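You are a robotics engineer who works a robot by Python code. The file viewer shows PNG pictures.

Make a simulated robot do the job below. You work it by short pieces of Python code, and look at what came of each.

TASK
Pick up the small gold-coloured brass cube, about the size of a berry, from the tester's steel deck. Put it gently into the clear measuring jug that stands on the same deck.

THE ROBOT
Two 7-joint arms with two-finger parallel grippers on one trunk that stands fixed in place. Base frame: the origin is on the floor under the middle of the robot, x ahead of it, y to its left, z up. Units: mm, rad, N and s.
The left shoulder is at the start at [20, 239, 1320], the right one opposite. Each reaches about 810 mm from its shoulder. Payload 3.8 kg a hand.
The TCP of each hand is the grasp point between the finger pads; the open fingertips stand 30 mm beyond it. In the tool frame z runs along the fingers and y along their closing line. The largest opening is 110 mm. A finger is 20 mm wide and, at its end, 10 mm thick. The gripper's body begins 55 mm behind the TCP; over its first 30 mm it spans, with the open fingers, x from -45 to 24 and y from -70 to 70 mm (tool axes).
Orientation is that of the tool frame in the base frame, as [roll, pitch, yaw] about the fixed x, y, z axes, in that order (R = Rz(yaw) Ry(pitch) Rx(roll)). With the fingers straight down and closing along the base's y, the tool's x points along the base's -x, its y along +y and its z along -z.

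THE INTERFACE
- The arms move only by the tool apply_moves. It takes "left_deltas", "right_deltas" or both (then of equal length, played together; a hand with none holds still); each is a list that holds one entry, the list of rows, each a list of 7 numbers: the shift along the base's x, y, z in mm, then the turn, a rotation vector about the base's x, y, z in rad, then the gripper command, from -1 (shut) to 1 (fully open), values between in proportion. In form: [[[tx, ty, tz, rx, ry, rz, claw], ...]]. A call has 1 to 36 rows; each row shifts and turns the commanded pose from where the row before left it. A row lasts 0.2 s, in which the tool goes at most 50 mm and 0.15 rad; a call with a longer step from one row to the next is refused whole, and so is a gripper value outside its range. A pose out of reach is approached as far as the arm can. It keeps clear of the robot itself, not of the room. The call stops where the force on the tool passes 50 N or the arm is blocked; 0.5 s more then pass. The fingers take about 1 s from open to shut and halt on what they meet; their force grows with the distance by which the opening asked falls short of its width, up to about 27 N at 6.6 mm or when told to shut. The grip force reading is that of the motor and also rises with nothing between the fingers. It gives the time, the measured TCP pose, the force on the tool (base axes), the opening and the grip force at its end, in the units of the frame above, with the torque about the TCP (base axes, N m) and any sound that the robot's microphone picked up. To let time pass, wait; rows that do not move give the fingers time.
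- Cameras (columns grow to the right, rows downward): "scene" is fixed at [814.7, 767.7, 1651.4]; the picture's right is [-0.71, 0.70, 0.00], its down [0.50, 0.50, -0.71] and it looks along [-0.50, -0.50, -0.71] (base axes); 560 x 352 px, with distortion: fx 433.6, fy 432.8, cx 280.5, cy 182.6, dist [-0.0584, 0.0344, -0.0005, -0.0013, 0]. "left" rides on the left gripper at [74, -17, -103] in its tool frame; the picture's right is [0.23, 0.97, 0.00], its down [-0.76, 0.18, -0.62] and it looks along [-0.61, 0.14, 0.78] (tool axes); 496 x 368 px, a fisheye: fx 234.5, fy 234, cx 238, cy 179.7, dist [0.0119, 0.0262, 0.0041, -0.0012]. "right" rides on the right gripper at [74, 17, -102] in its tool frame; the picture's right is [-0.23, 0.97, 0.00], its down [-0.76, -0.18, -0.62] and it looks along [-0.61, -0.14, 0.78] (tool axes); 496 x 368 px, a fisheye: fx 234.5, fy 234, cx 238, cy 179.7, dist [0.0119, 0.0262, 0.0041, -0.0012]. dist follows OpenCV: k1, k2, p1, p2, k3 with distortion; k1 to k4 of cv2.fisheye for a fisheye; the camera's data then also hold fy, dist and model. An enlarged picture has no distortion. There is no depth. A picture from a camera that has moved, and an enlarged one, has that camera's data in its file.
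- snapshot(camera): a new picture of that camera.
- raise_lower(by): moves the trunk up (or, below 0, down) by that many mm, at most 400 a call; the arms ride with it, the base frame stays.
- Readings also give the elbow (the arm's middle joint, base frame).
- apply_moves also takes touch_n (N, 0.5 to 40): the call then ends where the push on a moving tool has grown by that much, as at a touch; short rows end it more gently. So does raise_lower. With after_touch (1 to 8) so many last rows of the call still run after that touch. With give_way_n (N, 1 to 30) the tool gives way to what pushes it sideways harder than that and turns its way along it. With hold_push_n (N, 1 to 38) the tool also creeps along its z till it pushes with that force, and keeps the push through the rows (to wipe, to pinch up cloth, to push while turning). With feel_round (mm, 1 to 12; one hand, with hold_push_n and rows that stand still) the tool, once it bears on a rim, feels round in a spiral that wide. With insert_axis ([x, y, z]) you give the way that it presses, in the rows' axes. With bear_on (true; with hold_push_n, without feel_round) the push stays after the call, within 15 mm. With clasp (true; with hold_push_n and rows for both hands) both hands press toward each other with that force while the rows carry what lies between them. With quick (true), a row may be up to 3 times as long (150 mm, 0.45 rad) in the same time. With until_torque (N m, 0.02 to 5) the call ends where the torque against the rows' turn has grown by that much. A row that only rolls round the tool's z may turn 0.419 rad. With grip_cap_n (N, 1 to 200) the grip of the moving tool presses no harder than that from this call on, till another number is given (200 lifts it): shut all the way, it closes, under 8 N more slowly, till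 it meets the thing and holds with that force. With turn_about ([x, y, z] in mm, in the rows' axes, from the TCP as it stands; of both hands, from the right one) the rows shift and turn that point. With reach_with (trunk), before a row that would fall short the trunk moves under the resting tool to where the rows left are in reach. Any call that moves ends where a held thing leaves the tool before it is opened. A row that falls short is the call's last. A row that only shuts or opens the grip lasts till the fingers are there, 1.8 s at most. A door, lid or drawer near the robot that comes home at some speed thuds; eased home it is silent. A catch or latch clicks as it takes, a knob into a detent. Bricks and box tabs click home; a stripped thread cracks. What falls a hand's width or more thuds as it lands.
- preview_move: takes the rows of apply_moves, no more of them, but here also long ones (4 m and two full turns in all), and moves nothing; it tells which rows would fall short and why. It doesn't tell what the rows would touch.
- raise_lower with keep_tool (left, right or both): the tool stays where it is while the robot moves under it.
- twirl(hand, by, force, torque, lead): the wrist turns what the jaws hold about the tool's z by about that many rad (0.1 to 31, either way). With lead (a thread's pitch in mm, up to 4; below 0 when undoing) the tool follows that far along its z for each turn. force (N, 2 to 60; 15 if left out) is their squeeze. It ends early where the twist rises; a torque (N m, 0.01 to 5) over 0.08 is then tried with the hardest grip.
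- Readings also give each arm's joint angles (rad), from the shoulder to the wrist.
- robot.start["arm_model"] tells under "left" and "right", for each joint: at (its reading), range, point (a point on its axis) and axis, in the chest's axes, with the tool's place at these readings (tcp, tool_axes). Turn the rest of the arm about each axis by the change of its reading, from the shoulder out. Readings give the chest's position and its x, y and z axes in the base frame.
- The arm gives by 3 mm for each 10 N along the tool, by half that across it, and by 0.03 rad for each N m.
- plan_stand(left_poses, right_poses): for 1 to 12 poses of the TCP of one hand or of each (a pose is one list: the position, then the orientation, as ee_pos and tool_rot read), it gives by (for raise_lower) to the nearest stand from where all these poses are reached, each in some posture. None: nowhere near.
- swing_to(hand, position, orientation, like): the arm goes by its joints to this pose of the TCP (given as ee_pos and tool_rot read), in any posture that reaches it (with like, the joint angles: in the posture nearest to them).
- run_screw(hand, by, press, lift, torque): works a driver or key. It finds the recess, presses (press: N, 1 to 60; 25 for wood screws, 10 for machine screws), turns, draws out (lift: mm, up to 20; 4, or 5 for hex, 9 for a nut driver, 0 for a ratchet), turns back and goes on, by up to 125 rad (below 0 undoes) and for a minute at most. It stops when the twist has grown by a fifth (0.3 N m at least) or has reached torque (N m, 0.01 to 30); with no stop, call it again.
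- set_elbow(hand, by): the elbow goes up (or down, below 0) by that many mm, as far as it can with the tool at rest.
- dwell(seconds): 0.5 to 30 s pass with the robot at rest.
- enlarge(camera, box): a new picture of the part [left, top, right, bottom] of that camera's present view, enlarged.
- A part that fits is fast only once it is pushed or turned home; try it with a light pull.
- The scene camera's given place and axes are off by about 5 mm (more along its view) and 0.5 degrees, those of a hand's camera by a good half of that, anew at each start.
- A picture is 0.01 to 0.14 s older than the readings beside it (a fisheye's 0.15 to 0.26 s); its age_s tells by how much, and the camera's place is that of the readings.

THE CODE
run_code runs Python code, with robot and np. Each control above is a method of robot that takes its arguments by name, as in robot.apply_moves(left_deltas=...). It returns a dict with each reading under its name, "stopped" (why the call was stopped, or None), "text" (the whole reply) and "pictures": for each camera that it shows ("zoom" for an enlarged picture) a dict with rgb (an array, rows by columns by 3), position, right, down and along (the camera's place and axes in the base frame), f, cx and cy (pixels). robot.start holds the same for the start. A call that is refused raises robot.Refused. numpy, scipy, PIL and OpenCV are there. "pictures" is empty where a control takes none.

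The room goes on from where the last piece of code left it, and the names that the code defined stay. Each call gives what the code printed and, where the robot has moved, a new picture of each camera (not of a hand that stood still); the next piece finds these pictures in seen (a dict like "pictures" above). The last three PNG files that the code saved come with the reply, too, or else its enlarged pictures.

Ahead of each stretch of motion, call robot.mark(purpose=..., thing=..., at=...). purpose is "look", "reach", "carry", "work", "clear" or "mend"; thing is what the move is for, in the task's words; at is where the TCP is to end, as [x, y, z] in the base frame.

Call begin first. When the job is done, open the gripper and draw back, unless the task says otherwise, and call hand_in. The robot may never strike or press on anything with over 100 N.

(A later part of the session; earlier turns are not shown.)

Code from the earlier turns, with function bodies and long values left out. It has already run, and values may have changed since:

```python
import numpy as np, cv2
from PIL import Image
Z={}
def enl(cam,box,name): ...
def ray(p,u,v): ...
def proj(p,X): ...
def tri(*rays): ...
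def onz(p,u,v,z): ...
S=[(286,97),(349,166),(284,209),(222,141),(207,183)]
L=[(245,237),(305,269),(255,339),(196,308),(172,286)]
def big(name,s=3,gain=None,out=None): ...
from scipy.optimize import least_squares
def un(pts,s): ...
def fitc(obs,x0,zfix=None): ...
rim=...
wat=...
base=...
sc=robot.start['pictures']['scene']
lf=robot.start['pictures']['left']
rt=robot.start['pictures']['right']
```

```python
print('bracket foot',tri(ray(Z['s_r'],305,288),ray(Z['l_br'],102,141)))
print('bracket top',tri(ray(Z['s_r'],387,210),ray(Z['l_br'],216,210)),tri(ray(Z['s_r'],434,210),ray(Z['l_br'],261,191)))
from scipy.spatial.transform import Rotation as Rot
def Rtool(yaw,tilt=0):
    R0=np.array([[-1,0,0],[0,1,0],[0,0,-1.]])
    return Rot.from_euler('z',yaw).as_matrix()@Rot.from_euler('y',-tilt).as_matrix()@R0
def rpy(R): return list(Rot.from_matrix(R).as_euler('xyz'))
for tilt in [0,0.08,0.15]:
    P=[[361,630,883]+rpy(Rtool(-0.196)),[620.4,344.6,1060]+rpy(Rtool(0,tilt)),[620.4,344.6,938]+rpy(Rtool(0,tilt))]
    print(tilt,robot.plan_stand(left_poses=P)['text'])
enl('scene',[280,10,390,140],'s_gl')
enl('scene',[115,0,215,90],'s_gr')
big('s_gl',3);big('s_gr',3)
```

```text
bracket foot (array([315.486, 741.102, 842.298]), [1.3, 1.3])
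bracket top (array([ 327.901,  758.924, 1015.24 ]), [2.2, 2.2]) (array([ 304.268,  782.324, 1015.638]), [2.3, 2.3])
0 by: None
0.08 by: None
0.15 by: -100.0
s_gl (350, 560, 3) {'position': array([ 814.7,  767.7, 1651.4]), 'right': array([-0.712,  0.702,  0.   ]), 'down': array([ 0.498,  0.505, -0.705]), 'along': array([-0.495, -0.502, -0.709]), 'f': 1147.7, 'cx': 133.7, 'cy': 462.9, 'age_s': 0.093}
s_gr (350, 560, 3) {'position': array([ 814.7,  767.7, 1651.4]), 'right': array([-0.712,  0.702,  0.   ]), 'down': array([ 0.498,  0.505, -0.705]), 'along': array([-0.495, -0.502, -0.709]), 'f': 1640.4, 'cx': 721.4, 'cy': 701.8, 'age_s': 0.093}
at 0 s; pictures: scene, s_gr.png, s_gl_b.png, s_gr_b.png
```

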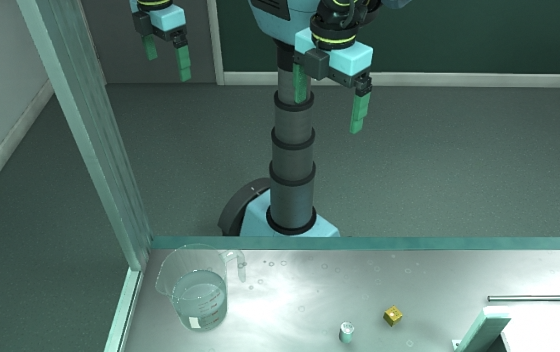

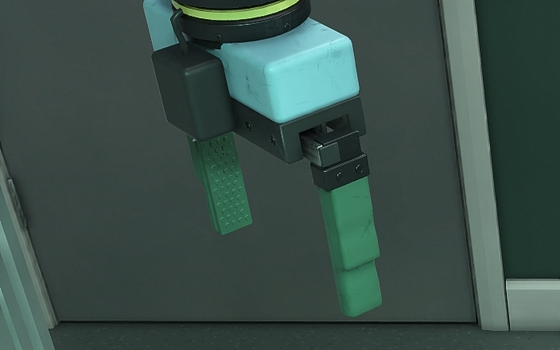

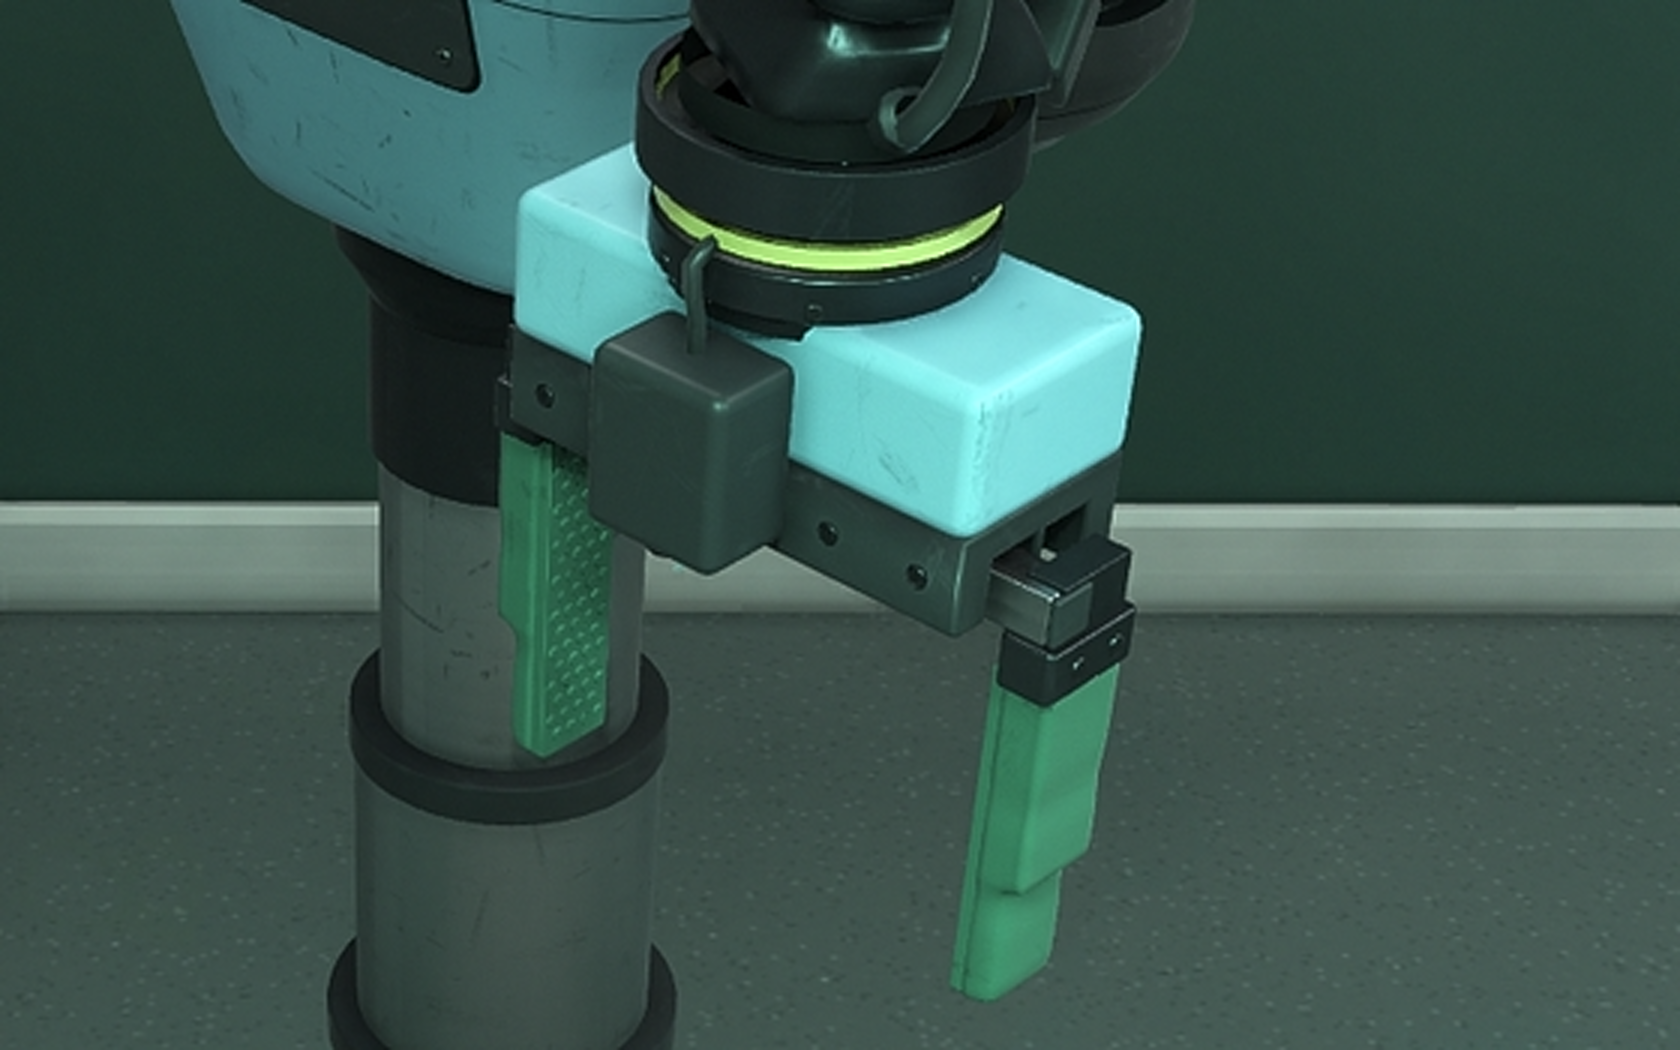

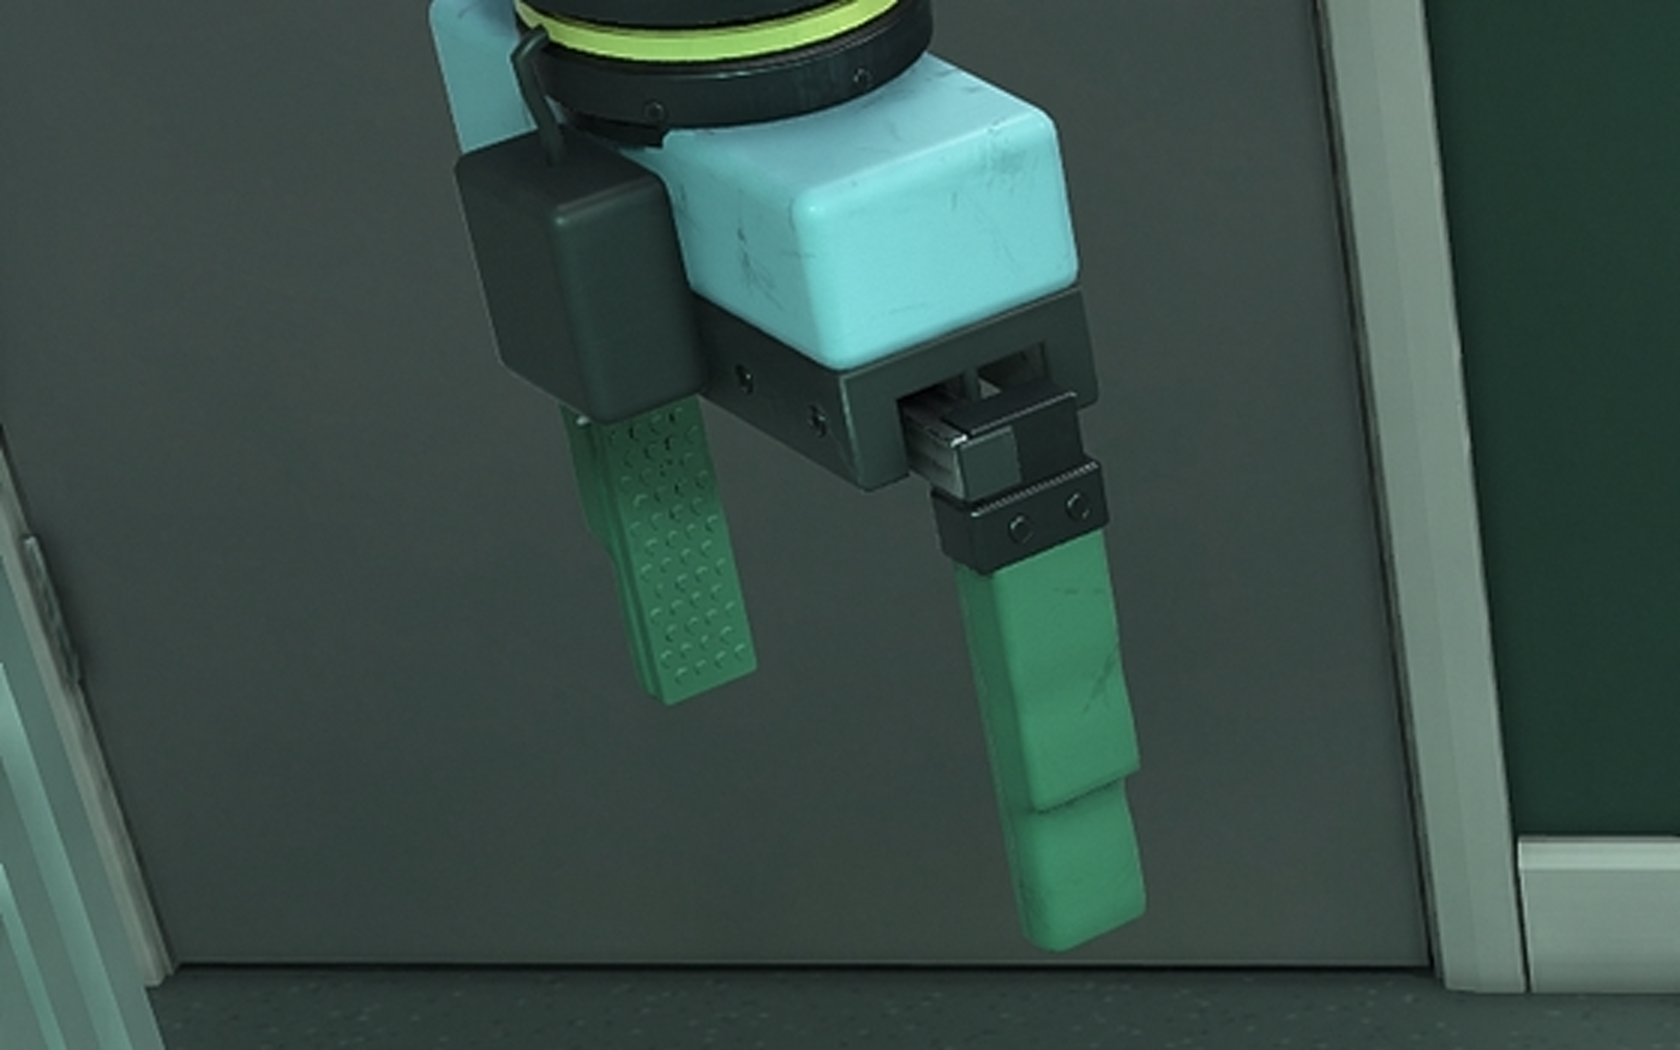

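```python
st=robot.start
def tool(r,h='left'): return np.array(r[h+'_ee_pos']),Rot.from_euler('xyz',r[h+'_tool_rot']).as_matrix()
def onplane_tool(p,u,v,T,axis,val):
    o,d=ray(p,u,v); t,R=T; o=R.T@(o-t); d=R.T@d
    return o+d*(val-o[axis])/d[axis]
TL=tool(st);TR=tool(st,'right')
for nm,q,ax,val in [('tip',(953,988),0,-10),('tip2',(543,757),0,-10),('rail bot near',(955,636),0,-22),('rail top near',(965,540),0,-22),('rail bot far',(513,420),0,-22),('rail top far',(513,326),0,-22),('rail top back',(1122,452),0,22),('box bot',(708,575),0,-45),('box bot2',(590,512),0,-45),('box top',(715,400),0,-45),('carrier',(1043,708),0,-12)]:
    print(nm,onplane_tool(Z['s_gl'],*un([q],3)[0],TL,ax,val))
for nm,q in [('rail bot l',(250,597)),('rail bot r',(1170,730)),('rail top l',(168,752)),('rail top r',(1230,860)),('blue l',(35,1020)),('blue r',(1310,1080))]:
    print(nm,onplane_tool(lf,*un([q],3)[0],TL,0,22))
for tilt in [0,0.04,0.08,0.1,0.12,0.15,0.18,0.22,0.26]:
    out=[]
    for z in [1055,940]:
        out.append(robot.plan_stand(left_poses=[[620.4,344.6,z]+rpy(Rtool(0.17,tilt))])['text'])
    print(tilt,out)
m=st['arm_model']['left'];p=np.array(m['point'])
print(np.linalg.norm(p[3]-p[1]),np.linalg.norm(p[5]-p[3]))
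```

```text
tip [-10.     56.784  39.975]
tip2 [-10.    -57.592  40.593]
rail bot near [-22.     54.164 -46.79 ]
rail top near [-22.     53.547 -66.442]
rail bot far [-22.    -58.07  -45.349]
rail top far [-22.    -58.756 -65.354]
rail top back [ 22.     55.151 -66.899]
box bot [-45.     13.878 -51.745]
box bot2 [-45.    -15.908 -52.183]
box top [-45.     12.513 -86.656]
carrier [-12.     68.814 -33.547]
rail bot l [ 22.    -52.997 -59.515]
rail bot r [ 22.     52.87  -58.905]
rail top l [ 22.    -52.023 -78.114]
rail top r [ 22.     52.877 -77.733]
blue l [  22.     -52.226 -101.281]
blue r [  22.      51.828 -102.993]
0 ['by: None', 'by: None']
0.04 ['by: None', 'by: None']
0.08 ['by: None', 'by: None']
0.1 ['by: -100.0', 'by: -200.0']
0.12 ['by: -100.0', 'by: -200.0']
0.15 ['by: 0.0', 'by: -200.0']
0.18 ['by: 0.0', 'by: -200.0']
0.22 ['by: -100.0', 'by: -200.0']
0.26 ['by: -100.0', 'by: -200.0']
323.7824269474796 299.0806747350955
at 0 s; pictures: scene
```

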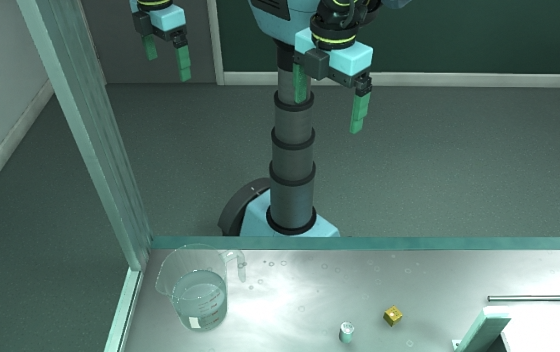

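```python
def enl2(cam,box,name,T=None,save=False):
    p=robot.enlarge(camera=cam,box=box)['pictures']['zoom']; p['cam']=cam; p['T']=T; Z[name]=p
    if save: Image.fromarray(p['rgb']).save(name+'.png')
    return p
for n in Z:
    Z[n]['cam']={'s':'scene','l':'left','r':'right'}[n[0]]; Z[n]['T']={'s':None,'l':TL,'r':TR}[n[0]]
enl2('left',[283,104,323,144],'l_cyl',TL)
enl2('right',[440,34,480,74],'r_cyl',TR)
enl2('scene',[325,315,370,348],'s_cyl')
enl2('left',[120,105,180,165],'l_f1',TL)
enl2('left',[300,140,360,200],'l_f2',TL)
enl2('right',[385,110,440,170],'r_jug2',TR)
enl2('left',[155,160,220,225],'l_jug2',TL)
enl2('scene',[170,275,235,335],'s_jug2')
def pad(im): 
    o=np.zeros((496,560,3),np.uint8);o[:im.shape[0],:im.shape[1]]=im;return o
Image.fromarray(np.hstack([pad(Z[n]['rgb']) for n in ['l_cyl','r_cyl','s_cyl']])).save('a.png')
Image.fromarray(np.hstack([pad(Z[n]['rgb']) for n in ['l_jug2','r_jug2','s_jug2']])).save('b.png')
Image.fromarray(np.hstack([pad(Z[n]['rgb']) for n in ['l_f1','l_f2']])).save('c.png')
for tilt in [0.1,0.12,0.15]:
    R=Rtool(-0.196,tilt)
    print(tilt,robot.plan_stand(left_poses=[[361,630,883]+rpy(R),[610,343,1055]+rpy(R),[612,343,940]+rpy(R)])['text'])
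```

```text
0.1 by: -100.0
0.12 by: -200.0
0.15 by: -200.0
at 0 s; pictures: scene, a.png, b.png, c.png
```

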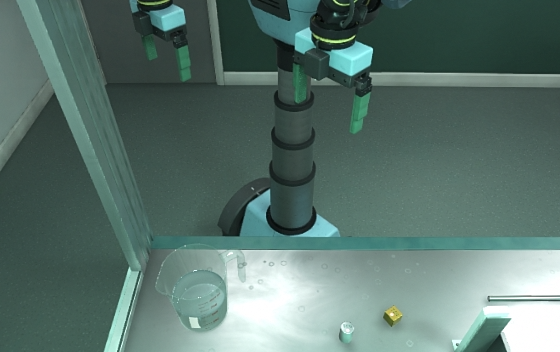

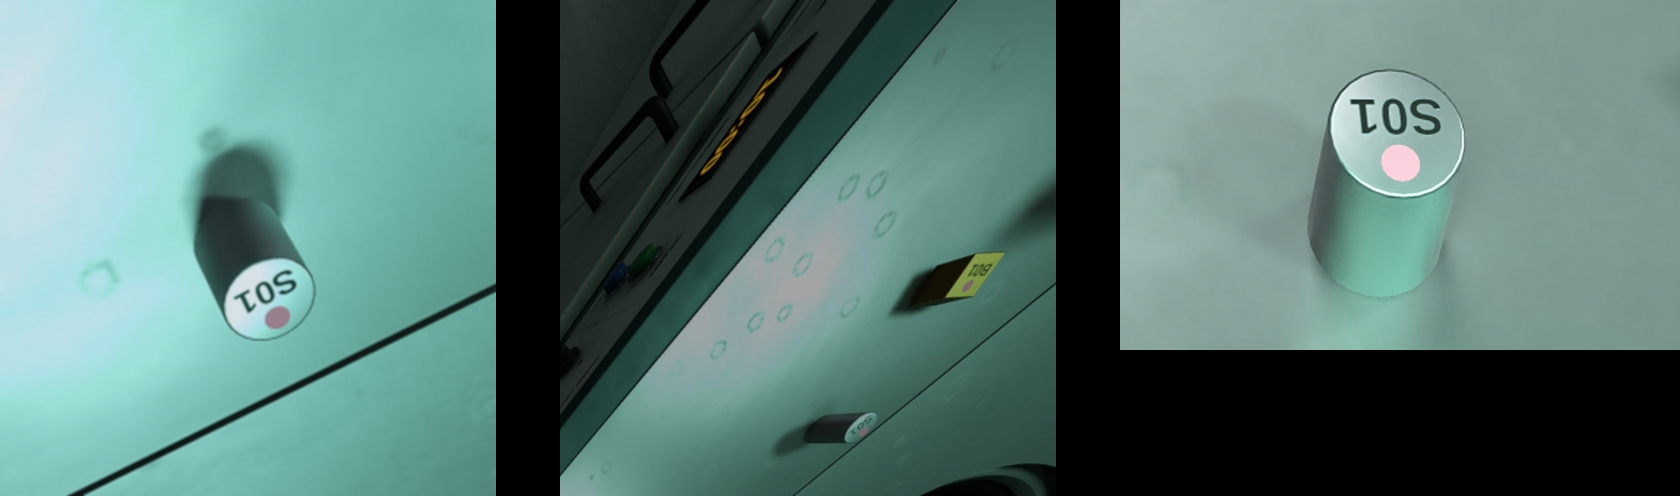

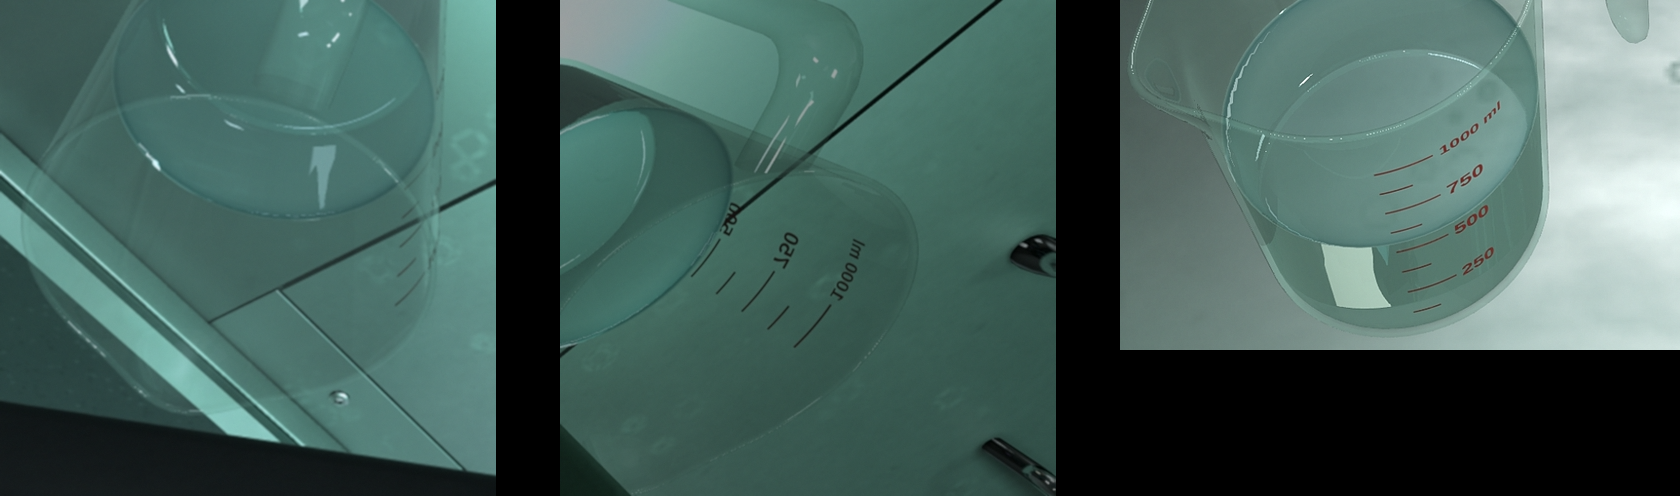

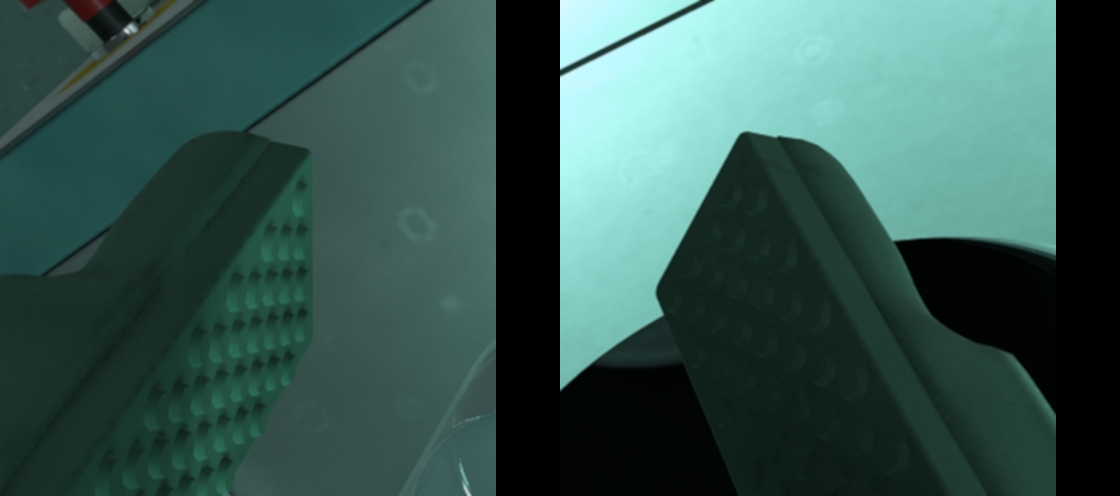

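```python
OBS=[] # (picture, name, u, v)
def add(pic,d,ox=0,s=1):
    for k,(u,v) in d.items():
        (uu,vv),=un([(u-ox,v)],s); OBS.append((pic,k,uu,vv))
add('s_cube',dict(A=(286,97),B=(349,166),C=(284,209),D=(222,141),E=(207,183),dot=(269,163)))
add('l_cube',dict(A=(245,237),B=(305,269),C=(255,339),D=(196,308),E=(172,286),dot=(238,307)))
add('r_cyl',dict(A=(976,253),B=(1005,252),C=(975,296),D=(946,297),dot=(967.5,286.5),cd=(864,432)),560)
add('l_cyl',dict(cd=(277,318)));add('s_cyl',dict(cd=(1400.5,163)),1120)
add('l_jug2',dict(m1=(395,306),m2=(398,277),m3=(401,247)))
add('r_jug2',dict(m1=(794,347),m2=(768,329),m3=(742,311),m4=(830,305)),560)
add('s_jug2',dict(m1=(1375,175),m2=(1380,194),m3=(1385,213),m4=(1433,155)),1120)
KN=[] # known points: picture, world point, u, v
def addk(pic,T,lst,ox=0,s=1):
    for X,(u,v) in lst:
        (uu,vv),=un([(u-ox,v)],s); KN.append((pic,T[0]+T[1]@np.array(X,float),uu,vv))
addk('l_f1',TL,[((10,-55.7,30),(311,149)),((-10,-55.7,30),(313,337))])
addk('l_f2',TL,[((10,55.7,30),(742,130)),((-10,55.7,30),(655,292))],560)
addk('s_gl',TL,[((-10,55.7,30),(951,988)),((-10,-55.7,30),(543,757)),((10,-55.7,30),(605,722))],0,3)
addk('s_gr',TR,[((-10,-55.7,30),(668,706)),((10,-55.7,30),(757,668))],0,3)
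CE={c:np.zeros(6) for c in ['scene','left','right']}
def corr(p,e=None):
    e=CE[p['cam']] if e is None else e
    Rm=np.stack([p['right'],p['down'],p['along']],1)
    R2=Rm@Rot.from_rotvec(e[3:]).as_matrix()
    q=dict(p);q['position']=p['position']+Rm@e[:3];q['right'],q['down'],q['along']=R2.T
    return q
def BA():
    names=sorted({o[1] for o in OBS})
    X0=[tri(*[ray(Z[p],u,v) for p,k,u,v in OBS if k==n])[0] for n in names]
    cams=['scene','left','right']
    sig=np.array([4,4,7,.007,.007,.007]+[2.5,2.5,3.5,.005,.005,.005]*2)
    def perp(q,X,u,v):
        o,d=ray(q,u,v);w=X-o;w=w-d*(w@d);return w
    def res(x):
        E=dict(zip(cams,x[:18].reshape(3,6)));P=dict(zip(names,x[18:].reshape(-1,3)))
        Q={n:corr(Z[n],E[Z[n]['cam']]) for n in {o[0] for o in OBS+KN}}
        r=[x[:18]/sig]
        for p,k,u,v in OBS: r.append(perp(Q[p],P[k],u,v)/0.5)
        for p,X,u,v in KN: r.append(perp(Q[p],X,u,v)/(0.9 if Z[p]['cam']=='scene' else 0.5))
        return np.concatenate(r)
    s=least_squares(res,np.concatenate([np.zeros(18),np.ravel(X0)]),x_scale=np.concatenate([sig,np.ones(3*len(names))]))
    for c,e in zip(cams,s.x[:18].reshape(3,6)): CE[c]=e;print(c,e[:3],e[3:]*1000)
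    P=dict(zip(names,s.x[18:].reshape(-1,3)))
    print('rms',np.sqrt(np.mean(s.fun[18:]**2)),'max',np.abs(s.fun[18:]).max())
    for n in names: print(n,P[n].round(1))
    return P
P=BA()
def fitc(obs,x0):
    Q={n:corr(Z[n]) for n in obs}
    def res(x):
        return [np.hypot(*(onz(Q[n],u,v,x[2])[:2]-x[:2]))-x[3] for n,pts in obs.items() for u,v in pts]
    s=least_squares(res,x0); return s.x,np.round(s.fun,1)
for nm,o in [('rim',rim),('wat',wat),('base',base)]: print(nm,*fitc(o,[620,345,900,55]))
```

```text
scene [ 2.607 -2.818  1.902] [ 7.331 -1.479 -1.273]
left [-0.614 -3.431 -0.209] [ 0.606 -1.984  1.246]
right [ 0.301 -0.138 -1.324] [2.031 1.239 0.252]
rms 0.24773411051310917 max 0.7409972385083563
A [341.7 614.2 872.3]
B [346.5 638.5 871.7]
C [370.5 633.6 873.1]
D [365.6 609.7 872.5]
E [365.8 609.5 848.7]
cd [456.7 586.4 888.3]
dot [362.2 622.7 872.9]
m1 [644.3 392.3 970. ]
m2 [643.9 391.7 957.1]
m3 [643.4 390.9 943.5]
m4 [627.6 399.3 970. ]
rim [613.546 342.217 993.427  59.242] [-0.3 -0.1 -0.2 -0.5  0.  -0.3 -0.5 -0.1 -0.2 -0.1  0.8  0.4  0.3  0.4
  0.4 -0.7  0.4  0.6  0.4 -0.1  0.2  0.2 -0.5 -0.1  0.9  0.3 -0.8 -0.9]
wat [613.18  341.607 915.146  52.137] [-1.   1.1  0.9  0.2 -1.  -0.3  0.2  0.7 -0.8  0.1  1.2 -0.7 -1.   0.6
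  0.8  0.1 -0.9  0.3  1.  -0.1 -0.3 -0.5 -0.4 -0.6  0.1  0.3 -0.7  0.7
 -0.7 -0.4  0.5  0.5]
base [612.972 342.784 850.161  50.53 ] [-0.5  0.4  0.3 -0.1 -0.1 -0.9  0.1  0.5  0.6  0.9  0.3  0.4 -0.2 -1.3
 -0.1 -0.3]
at 0 s; pictures: none, as the robot has not moved
```

```python
robot.mark(purpose="reach",thing="brass cube",at=[356,624,891])
r=robot.raise_lower(by=-160)
print(r['text'])
T1=tool(r);T1r=tool(r,'right')
def boxat(p,X,h):
    u,v=proj(p,X)[0]; H,W=p['rgb'].shape[:2]
    return [int(max(0,u-h)),int(max(0,v-h)),int(min(W,u+h)),int(min(H,v+h))]
pl=robot.snapshot(camera='left')['pictures']['left']; pr=robot.snapshot(camera='right')['pictures']['right']
enl2('left',boxat(pl,[356,624,865],24),'l1_cube',T1)
enl2('left',boxat(pl,P['cd'],24),'l1_cyl',T1)
enl2('right',boxat(pr,[620,370,960],30),'r1_jug',T1r)
Image.fromarray(np.hstack([pad(Z[n]['rgb']) for n in ['l1_cube','l1_cyl','r1_jug']])).save('a.png')
enl2('scene',boxat(sc,T1[0]+[0,0,-20],30),'s1_gl')
enl2('scene',boxat(sc,T1r[0]+[0,0,-20],30),'s1_gr')
big('s1_gl',3);big('s1_gr',3)
RG=Rtool(-0.196,0.10)
rv=Rot.from_matrix(RG@T1[1].T).as_rotvec()
W=[[352,625,950],[354,624,891],[354,624,960],[500,470,1065],[606,342,1065],[607,342,945]]
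rows=[];cur=T1[0]
for i,w in enumerate(W):
    rows.append(list(np.array(w)-cur)+list(rv if i==0 else [0,0,0])+[0]);cur=np.array(w)
print(robot.preview_move(left_deltas=[[[float(a) for a in x] for x in rows]])['text'])
```

```text
clock: 2.6
left_ee_pos: [340.8, 397.7, 1096.1]
left_tool_rot: [3.141, 0.002, -3.14]
left_contact_force: [0.1, -1.2, -0.9]
left_wrist_torque: [0.02, -0.02, 0.0]
left_grip_width: 109.8
left_gripper_force: 0.1
left_joint angles: [-0.18, 1.988, 0.333, 2.021, 1.997, -1.508, 0.548]
left_elbow: [75.6, 527.4, 1293.2]
right_ee_pos: [419.8, 42.5, 1069.8]
right_tool_rot: [-3.141, 0.0, -3.141]
right_contact_force: [0.3, 0.4, -0.1]
right_wrist_torque: [0.0, 0.01, 0.03]
right_grip_width: 110.0
right_gripper_force: 0.0
right_joint angles: [1.51, 0.042, -1.178, 1.477, 1.468, -1.953, 1.401]
right_elbow: [342.5, -224.5, 1153.2]
trunk travel left (down, up): [-257.0, 313.0]
chest position: [0.2, -1.4, 1159.5]
chest axes: [[1.0, 0.0, 0.0001], [0.0, 1.0, 0.0001], [-0.0001, -0.0001, 1.0]]
every row is in reach
at 3 s; pictures: scene, right, left, a.png, s1_gl_b.png, s1_gr_b.png
```

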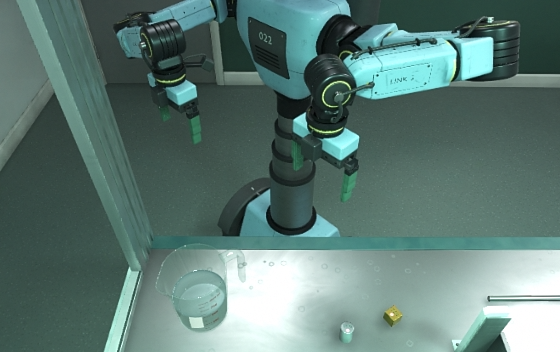

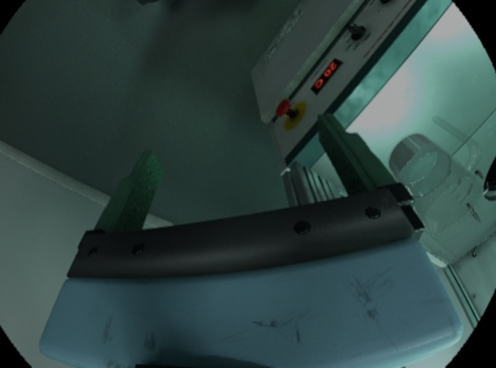

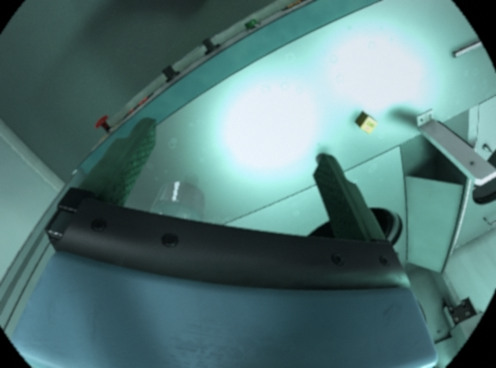

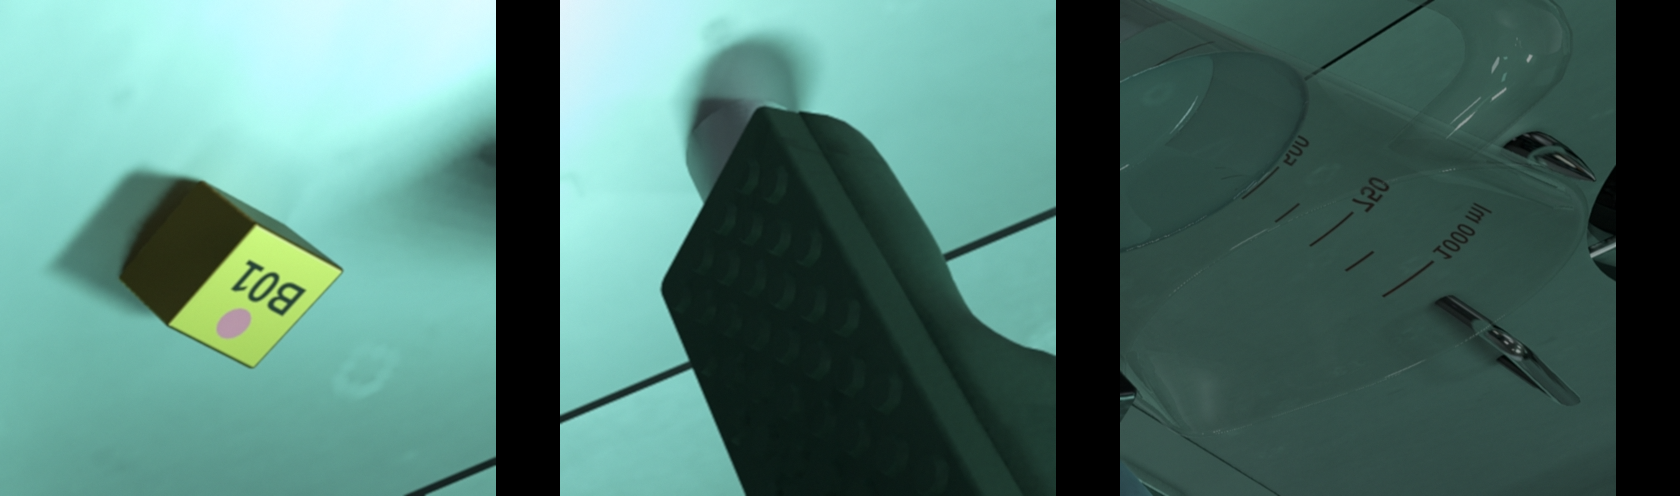

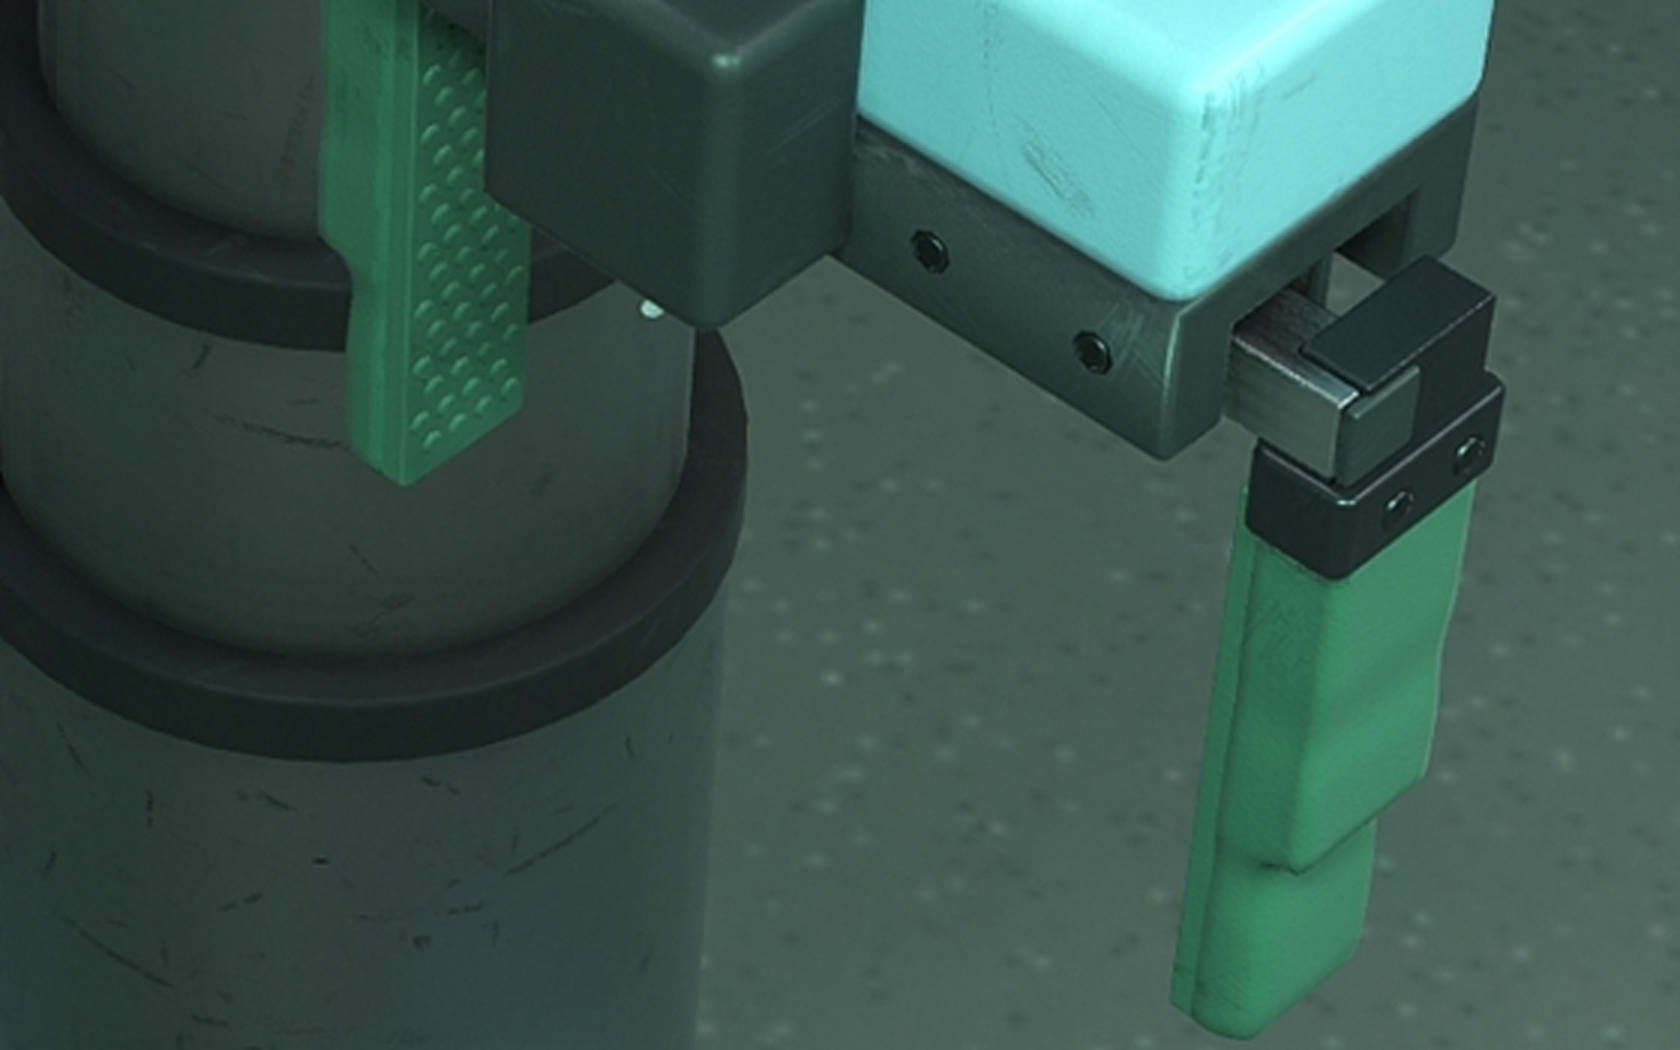

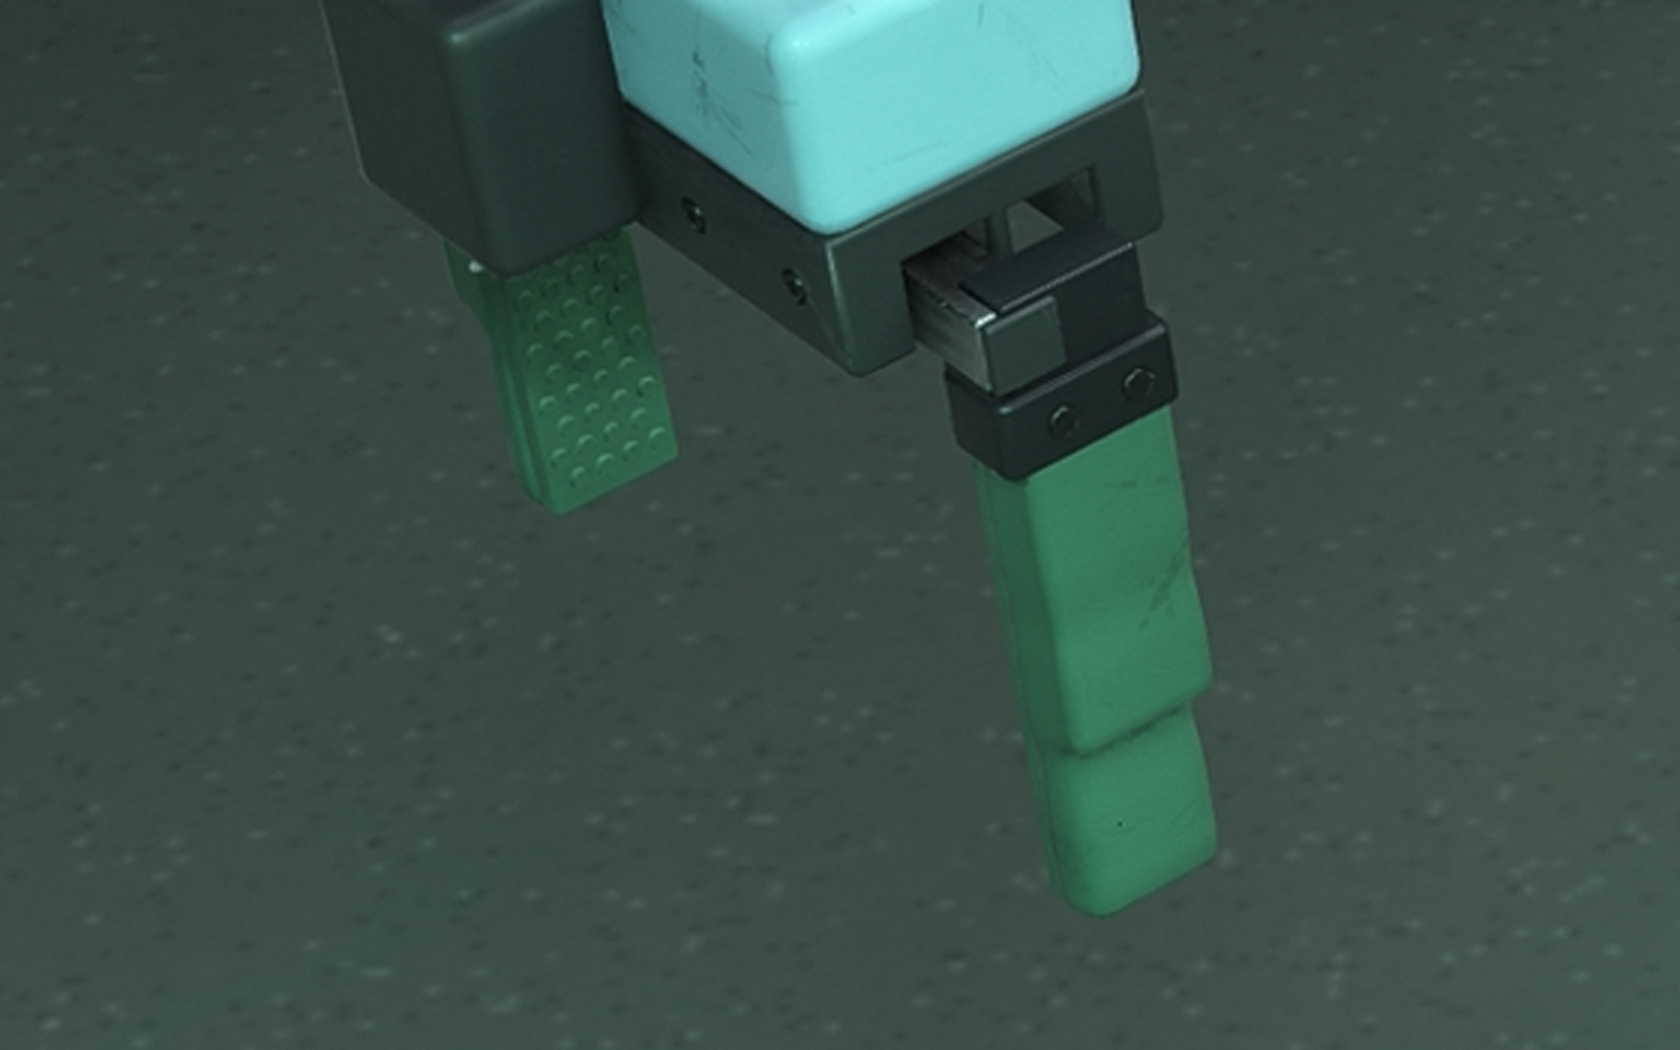

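```python
add('l1_cube',dict(A=(255,223),B=(343,270),C=(253,369),D=(167,325),E=(119,276),dot=(233.5,323.5)))
add('r1_jug',dict(m1=(1383,296),m2=(1346,270),m3=(1311,245),m4=(1433,262)),1120)
addk('s1_gl',T1,[((-10,55.7,30),(1169,1002)),((-10,-55.7,30),(404,488)),((10,-55.7,30),(524,408))],0,3)
addk('s1_gr',T1r,[((-10,-55.7,30),(560,516)),((10,-55.7,30),(680,456))],0,3)
P=BA()
for nm,o in [('rim',rim),('wat',wat),('base',base)]: print(nm,fitc(o,[620,345,900,55])[0])
for tilt in [0,0.03,0.06,0.1]:
    RG=Rtool(-0.196,tilt)
    rv=Rot.from_matrix(RG@T1[1].T).as_rotvec()
    W=[[352,625,950],[354,624,891],[354,624,960],[500,470,1065],[609,342,1065],[609,342,1000],[609,342,945]]
    rows=[];cur=T1[0]
    for i,w in enumerate(W):
        rows.append(list(np.array(w)-cur)+list(rv if i==0 else [0,0,0])+[0]);cur=np.array(w)
    print(tilt,robot.preview_move(left_deltas=[[[float(a) for a in x] for x in rows]])['text'])
```

```text
scene [ 1.843 -2.233  1.405] [ 8.26  -0.863 -2.066]
left [-0.427 -2.981 -0.248] [ 3.784 -3.36   2.014]
right [ 0.08  -0.32  -6.626] [ 2.734 -7.152  1.5  ]
rms 0.3470952189201425 max 1.2995734091276745
A [340.9 614.  871.8]
B [345.8 638.3 871.2]
C [369.8 633.3 872.4]
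D [364.9 609.4 871.9]
E [364.8 609.3 847.5]
cd [456.1 586.  887.3]
dot [361.5 622.5 872.3]
m1 [644.2 391.5 968.5]
m2 [643.8 390.8 955.4]
m3 [643.2 390.1 941.8]
m4 [627.5 398.5 968.7]
rim [613.219 341.543 992.489  59.335]
wat [612.853 340.602 913.535  52.304]
base [612.563 341.534 847.724  50.557]
0 left hand would fall short: row 5, 6, 7 (row 5: joint 1, 2 at its end (1 is at the shoulder); short by 39.0 mm and 0.0 rad; another posture of the arm reaches the last pose; with reach_with the robot looks for a place from which the rows are in reach)
0.03 every row is in reach
0.06 every row is in reach
0.1 every row is in reach
at 3 s; pictures: scene
```

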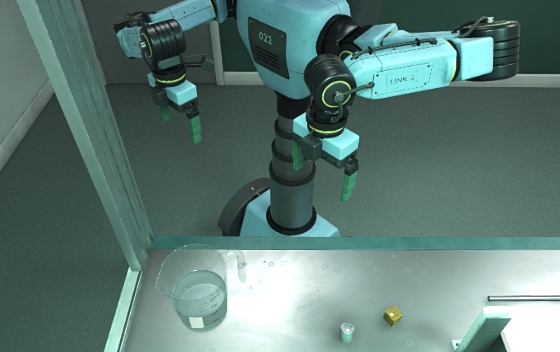

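```python
def bez(C,n,ease=True):
    C=np.array(C,float);t=np.linspace(0,1,600)
    from math import comb
    k=len(C)-1
    B=sum(comb(k,i)*((1-t)**(k-i)*t**i)[:,None]*C[i] for i in range(k+1))
    return resample(B,n)
def resample(B,n):
    s=np.concatenate([[0],np.cumsum(np.linalg.norm(np.diff(B,axis=0),axis=1))]);s/=s[-1]
    u=np.linspace(0,1,n+1);e=3*u**2-2*u**3
    return np.stack([np.interp(e,s,B[:,i]) for i in range(3)],1),e
def mkrows(pts,e,rv,g):
    g=np.broadcast_to(g,(len(e)-1,))
    return [[float(a) for a in list(pts[i+1]-pts[i])+list(np.array(rv)*(e[i+1]-e[i]))+[g[i]]] for i in range(len(e)-1)]
RG=Rtool(-0.2,0.10)
H=np.array([352.4,624.4,930])
pts,e=bez([T1[0],[346,520,1075],[352.4,624.4,1030],H],12)
rows=mkrows(pts,e,Rot.from_matrix(RG@T1[1].T).as_rotvec(),0.0)
print(np.linalg.norm(np.array(rows)[:,:3],axis=1).round(0))
robot.mark(purpose="reach",thing="brass cube",at=[352.4,624.4,890])
r=robot.apply_moves(left_deltas=[rows]);print(r['text'])
T2=tool(r)
pl=robot.snapshot(camera='left')['pictures']['left']
enl2('left',boxat(pl,[356,624,865],35),'l2_cube',T2)
enl2('scene',boxat(sc,[355,624,890],30),'s2_gl')
big('l2_cube',2);big('s2_gl',3)
print(proj(corr(Z['l2_cube']),np.array([P[k] for k in 'ABCDE']))*2+.5)
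```

```text
[ 6. 17. 25. 32. 36. 38. 38. 36. 32. 25. 17.  6.]
clock: 5.3
left_ee_pos: [351.8, 625.6, 928.0]
left_tool_rot: [-3.141, 0.094, 2.943]
left_contact_force: [0.2, 0.7, -0.3]
left_wrist_torque: [-0.04, -0.01, 0.01]
left_grip_width: 55.2
left_gripper_force: 0.0
left_joint angles: [-0.035, 1.325, 0.201, 1.456, 1.337, -1.613, -0.36]
left_elbow: [45.7, 553.4, 1085.3]
right_ee_pos: [419.4, 43.9, 1068.6]
right_tool_rot: [-3.141, 0.0, -3.141]
right_contact_force: [-1.1, 0.2, 2.0]
right_wrist_torque: [-0.01, 0.03, 0.02]
right_grip_width: 110.0
right_gripper_force: 0.0
right_joint angles: [1.51, 0.042, -1.178, 1.477, 1.466, -1.953, 1.401]
right_elbow: [342.5, -224.5, 1153.2]
left joints allow a turn about the tool's z of: [2.618, -3.491]
trunk travel left (down, up): [-257.0, 313.0]
chest position: [0.3, -1.2, 1159.6]
chest axes: [[1.0, 0.0, 0.0], [0.0, 1.0, 0.0], [0.0, 0.0, 1.0]]
[[331.912 395.161]
 [787.156 488.793]
 [666.52  865.02 ]
 [257.483 777.201]
 [285.439 556.917]]
at 5 s; pictures: scene, left, l2_cube_b.png, s2_gl_b.png
```

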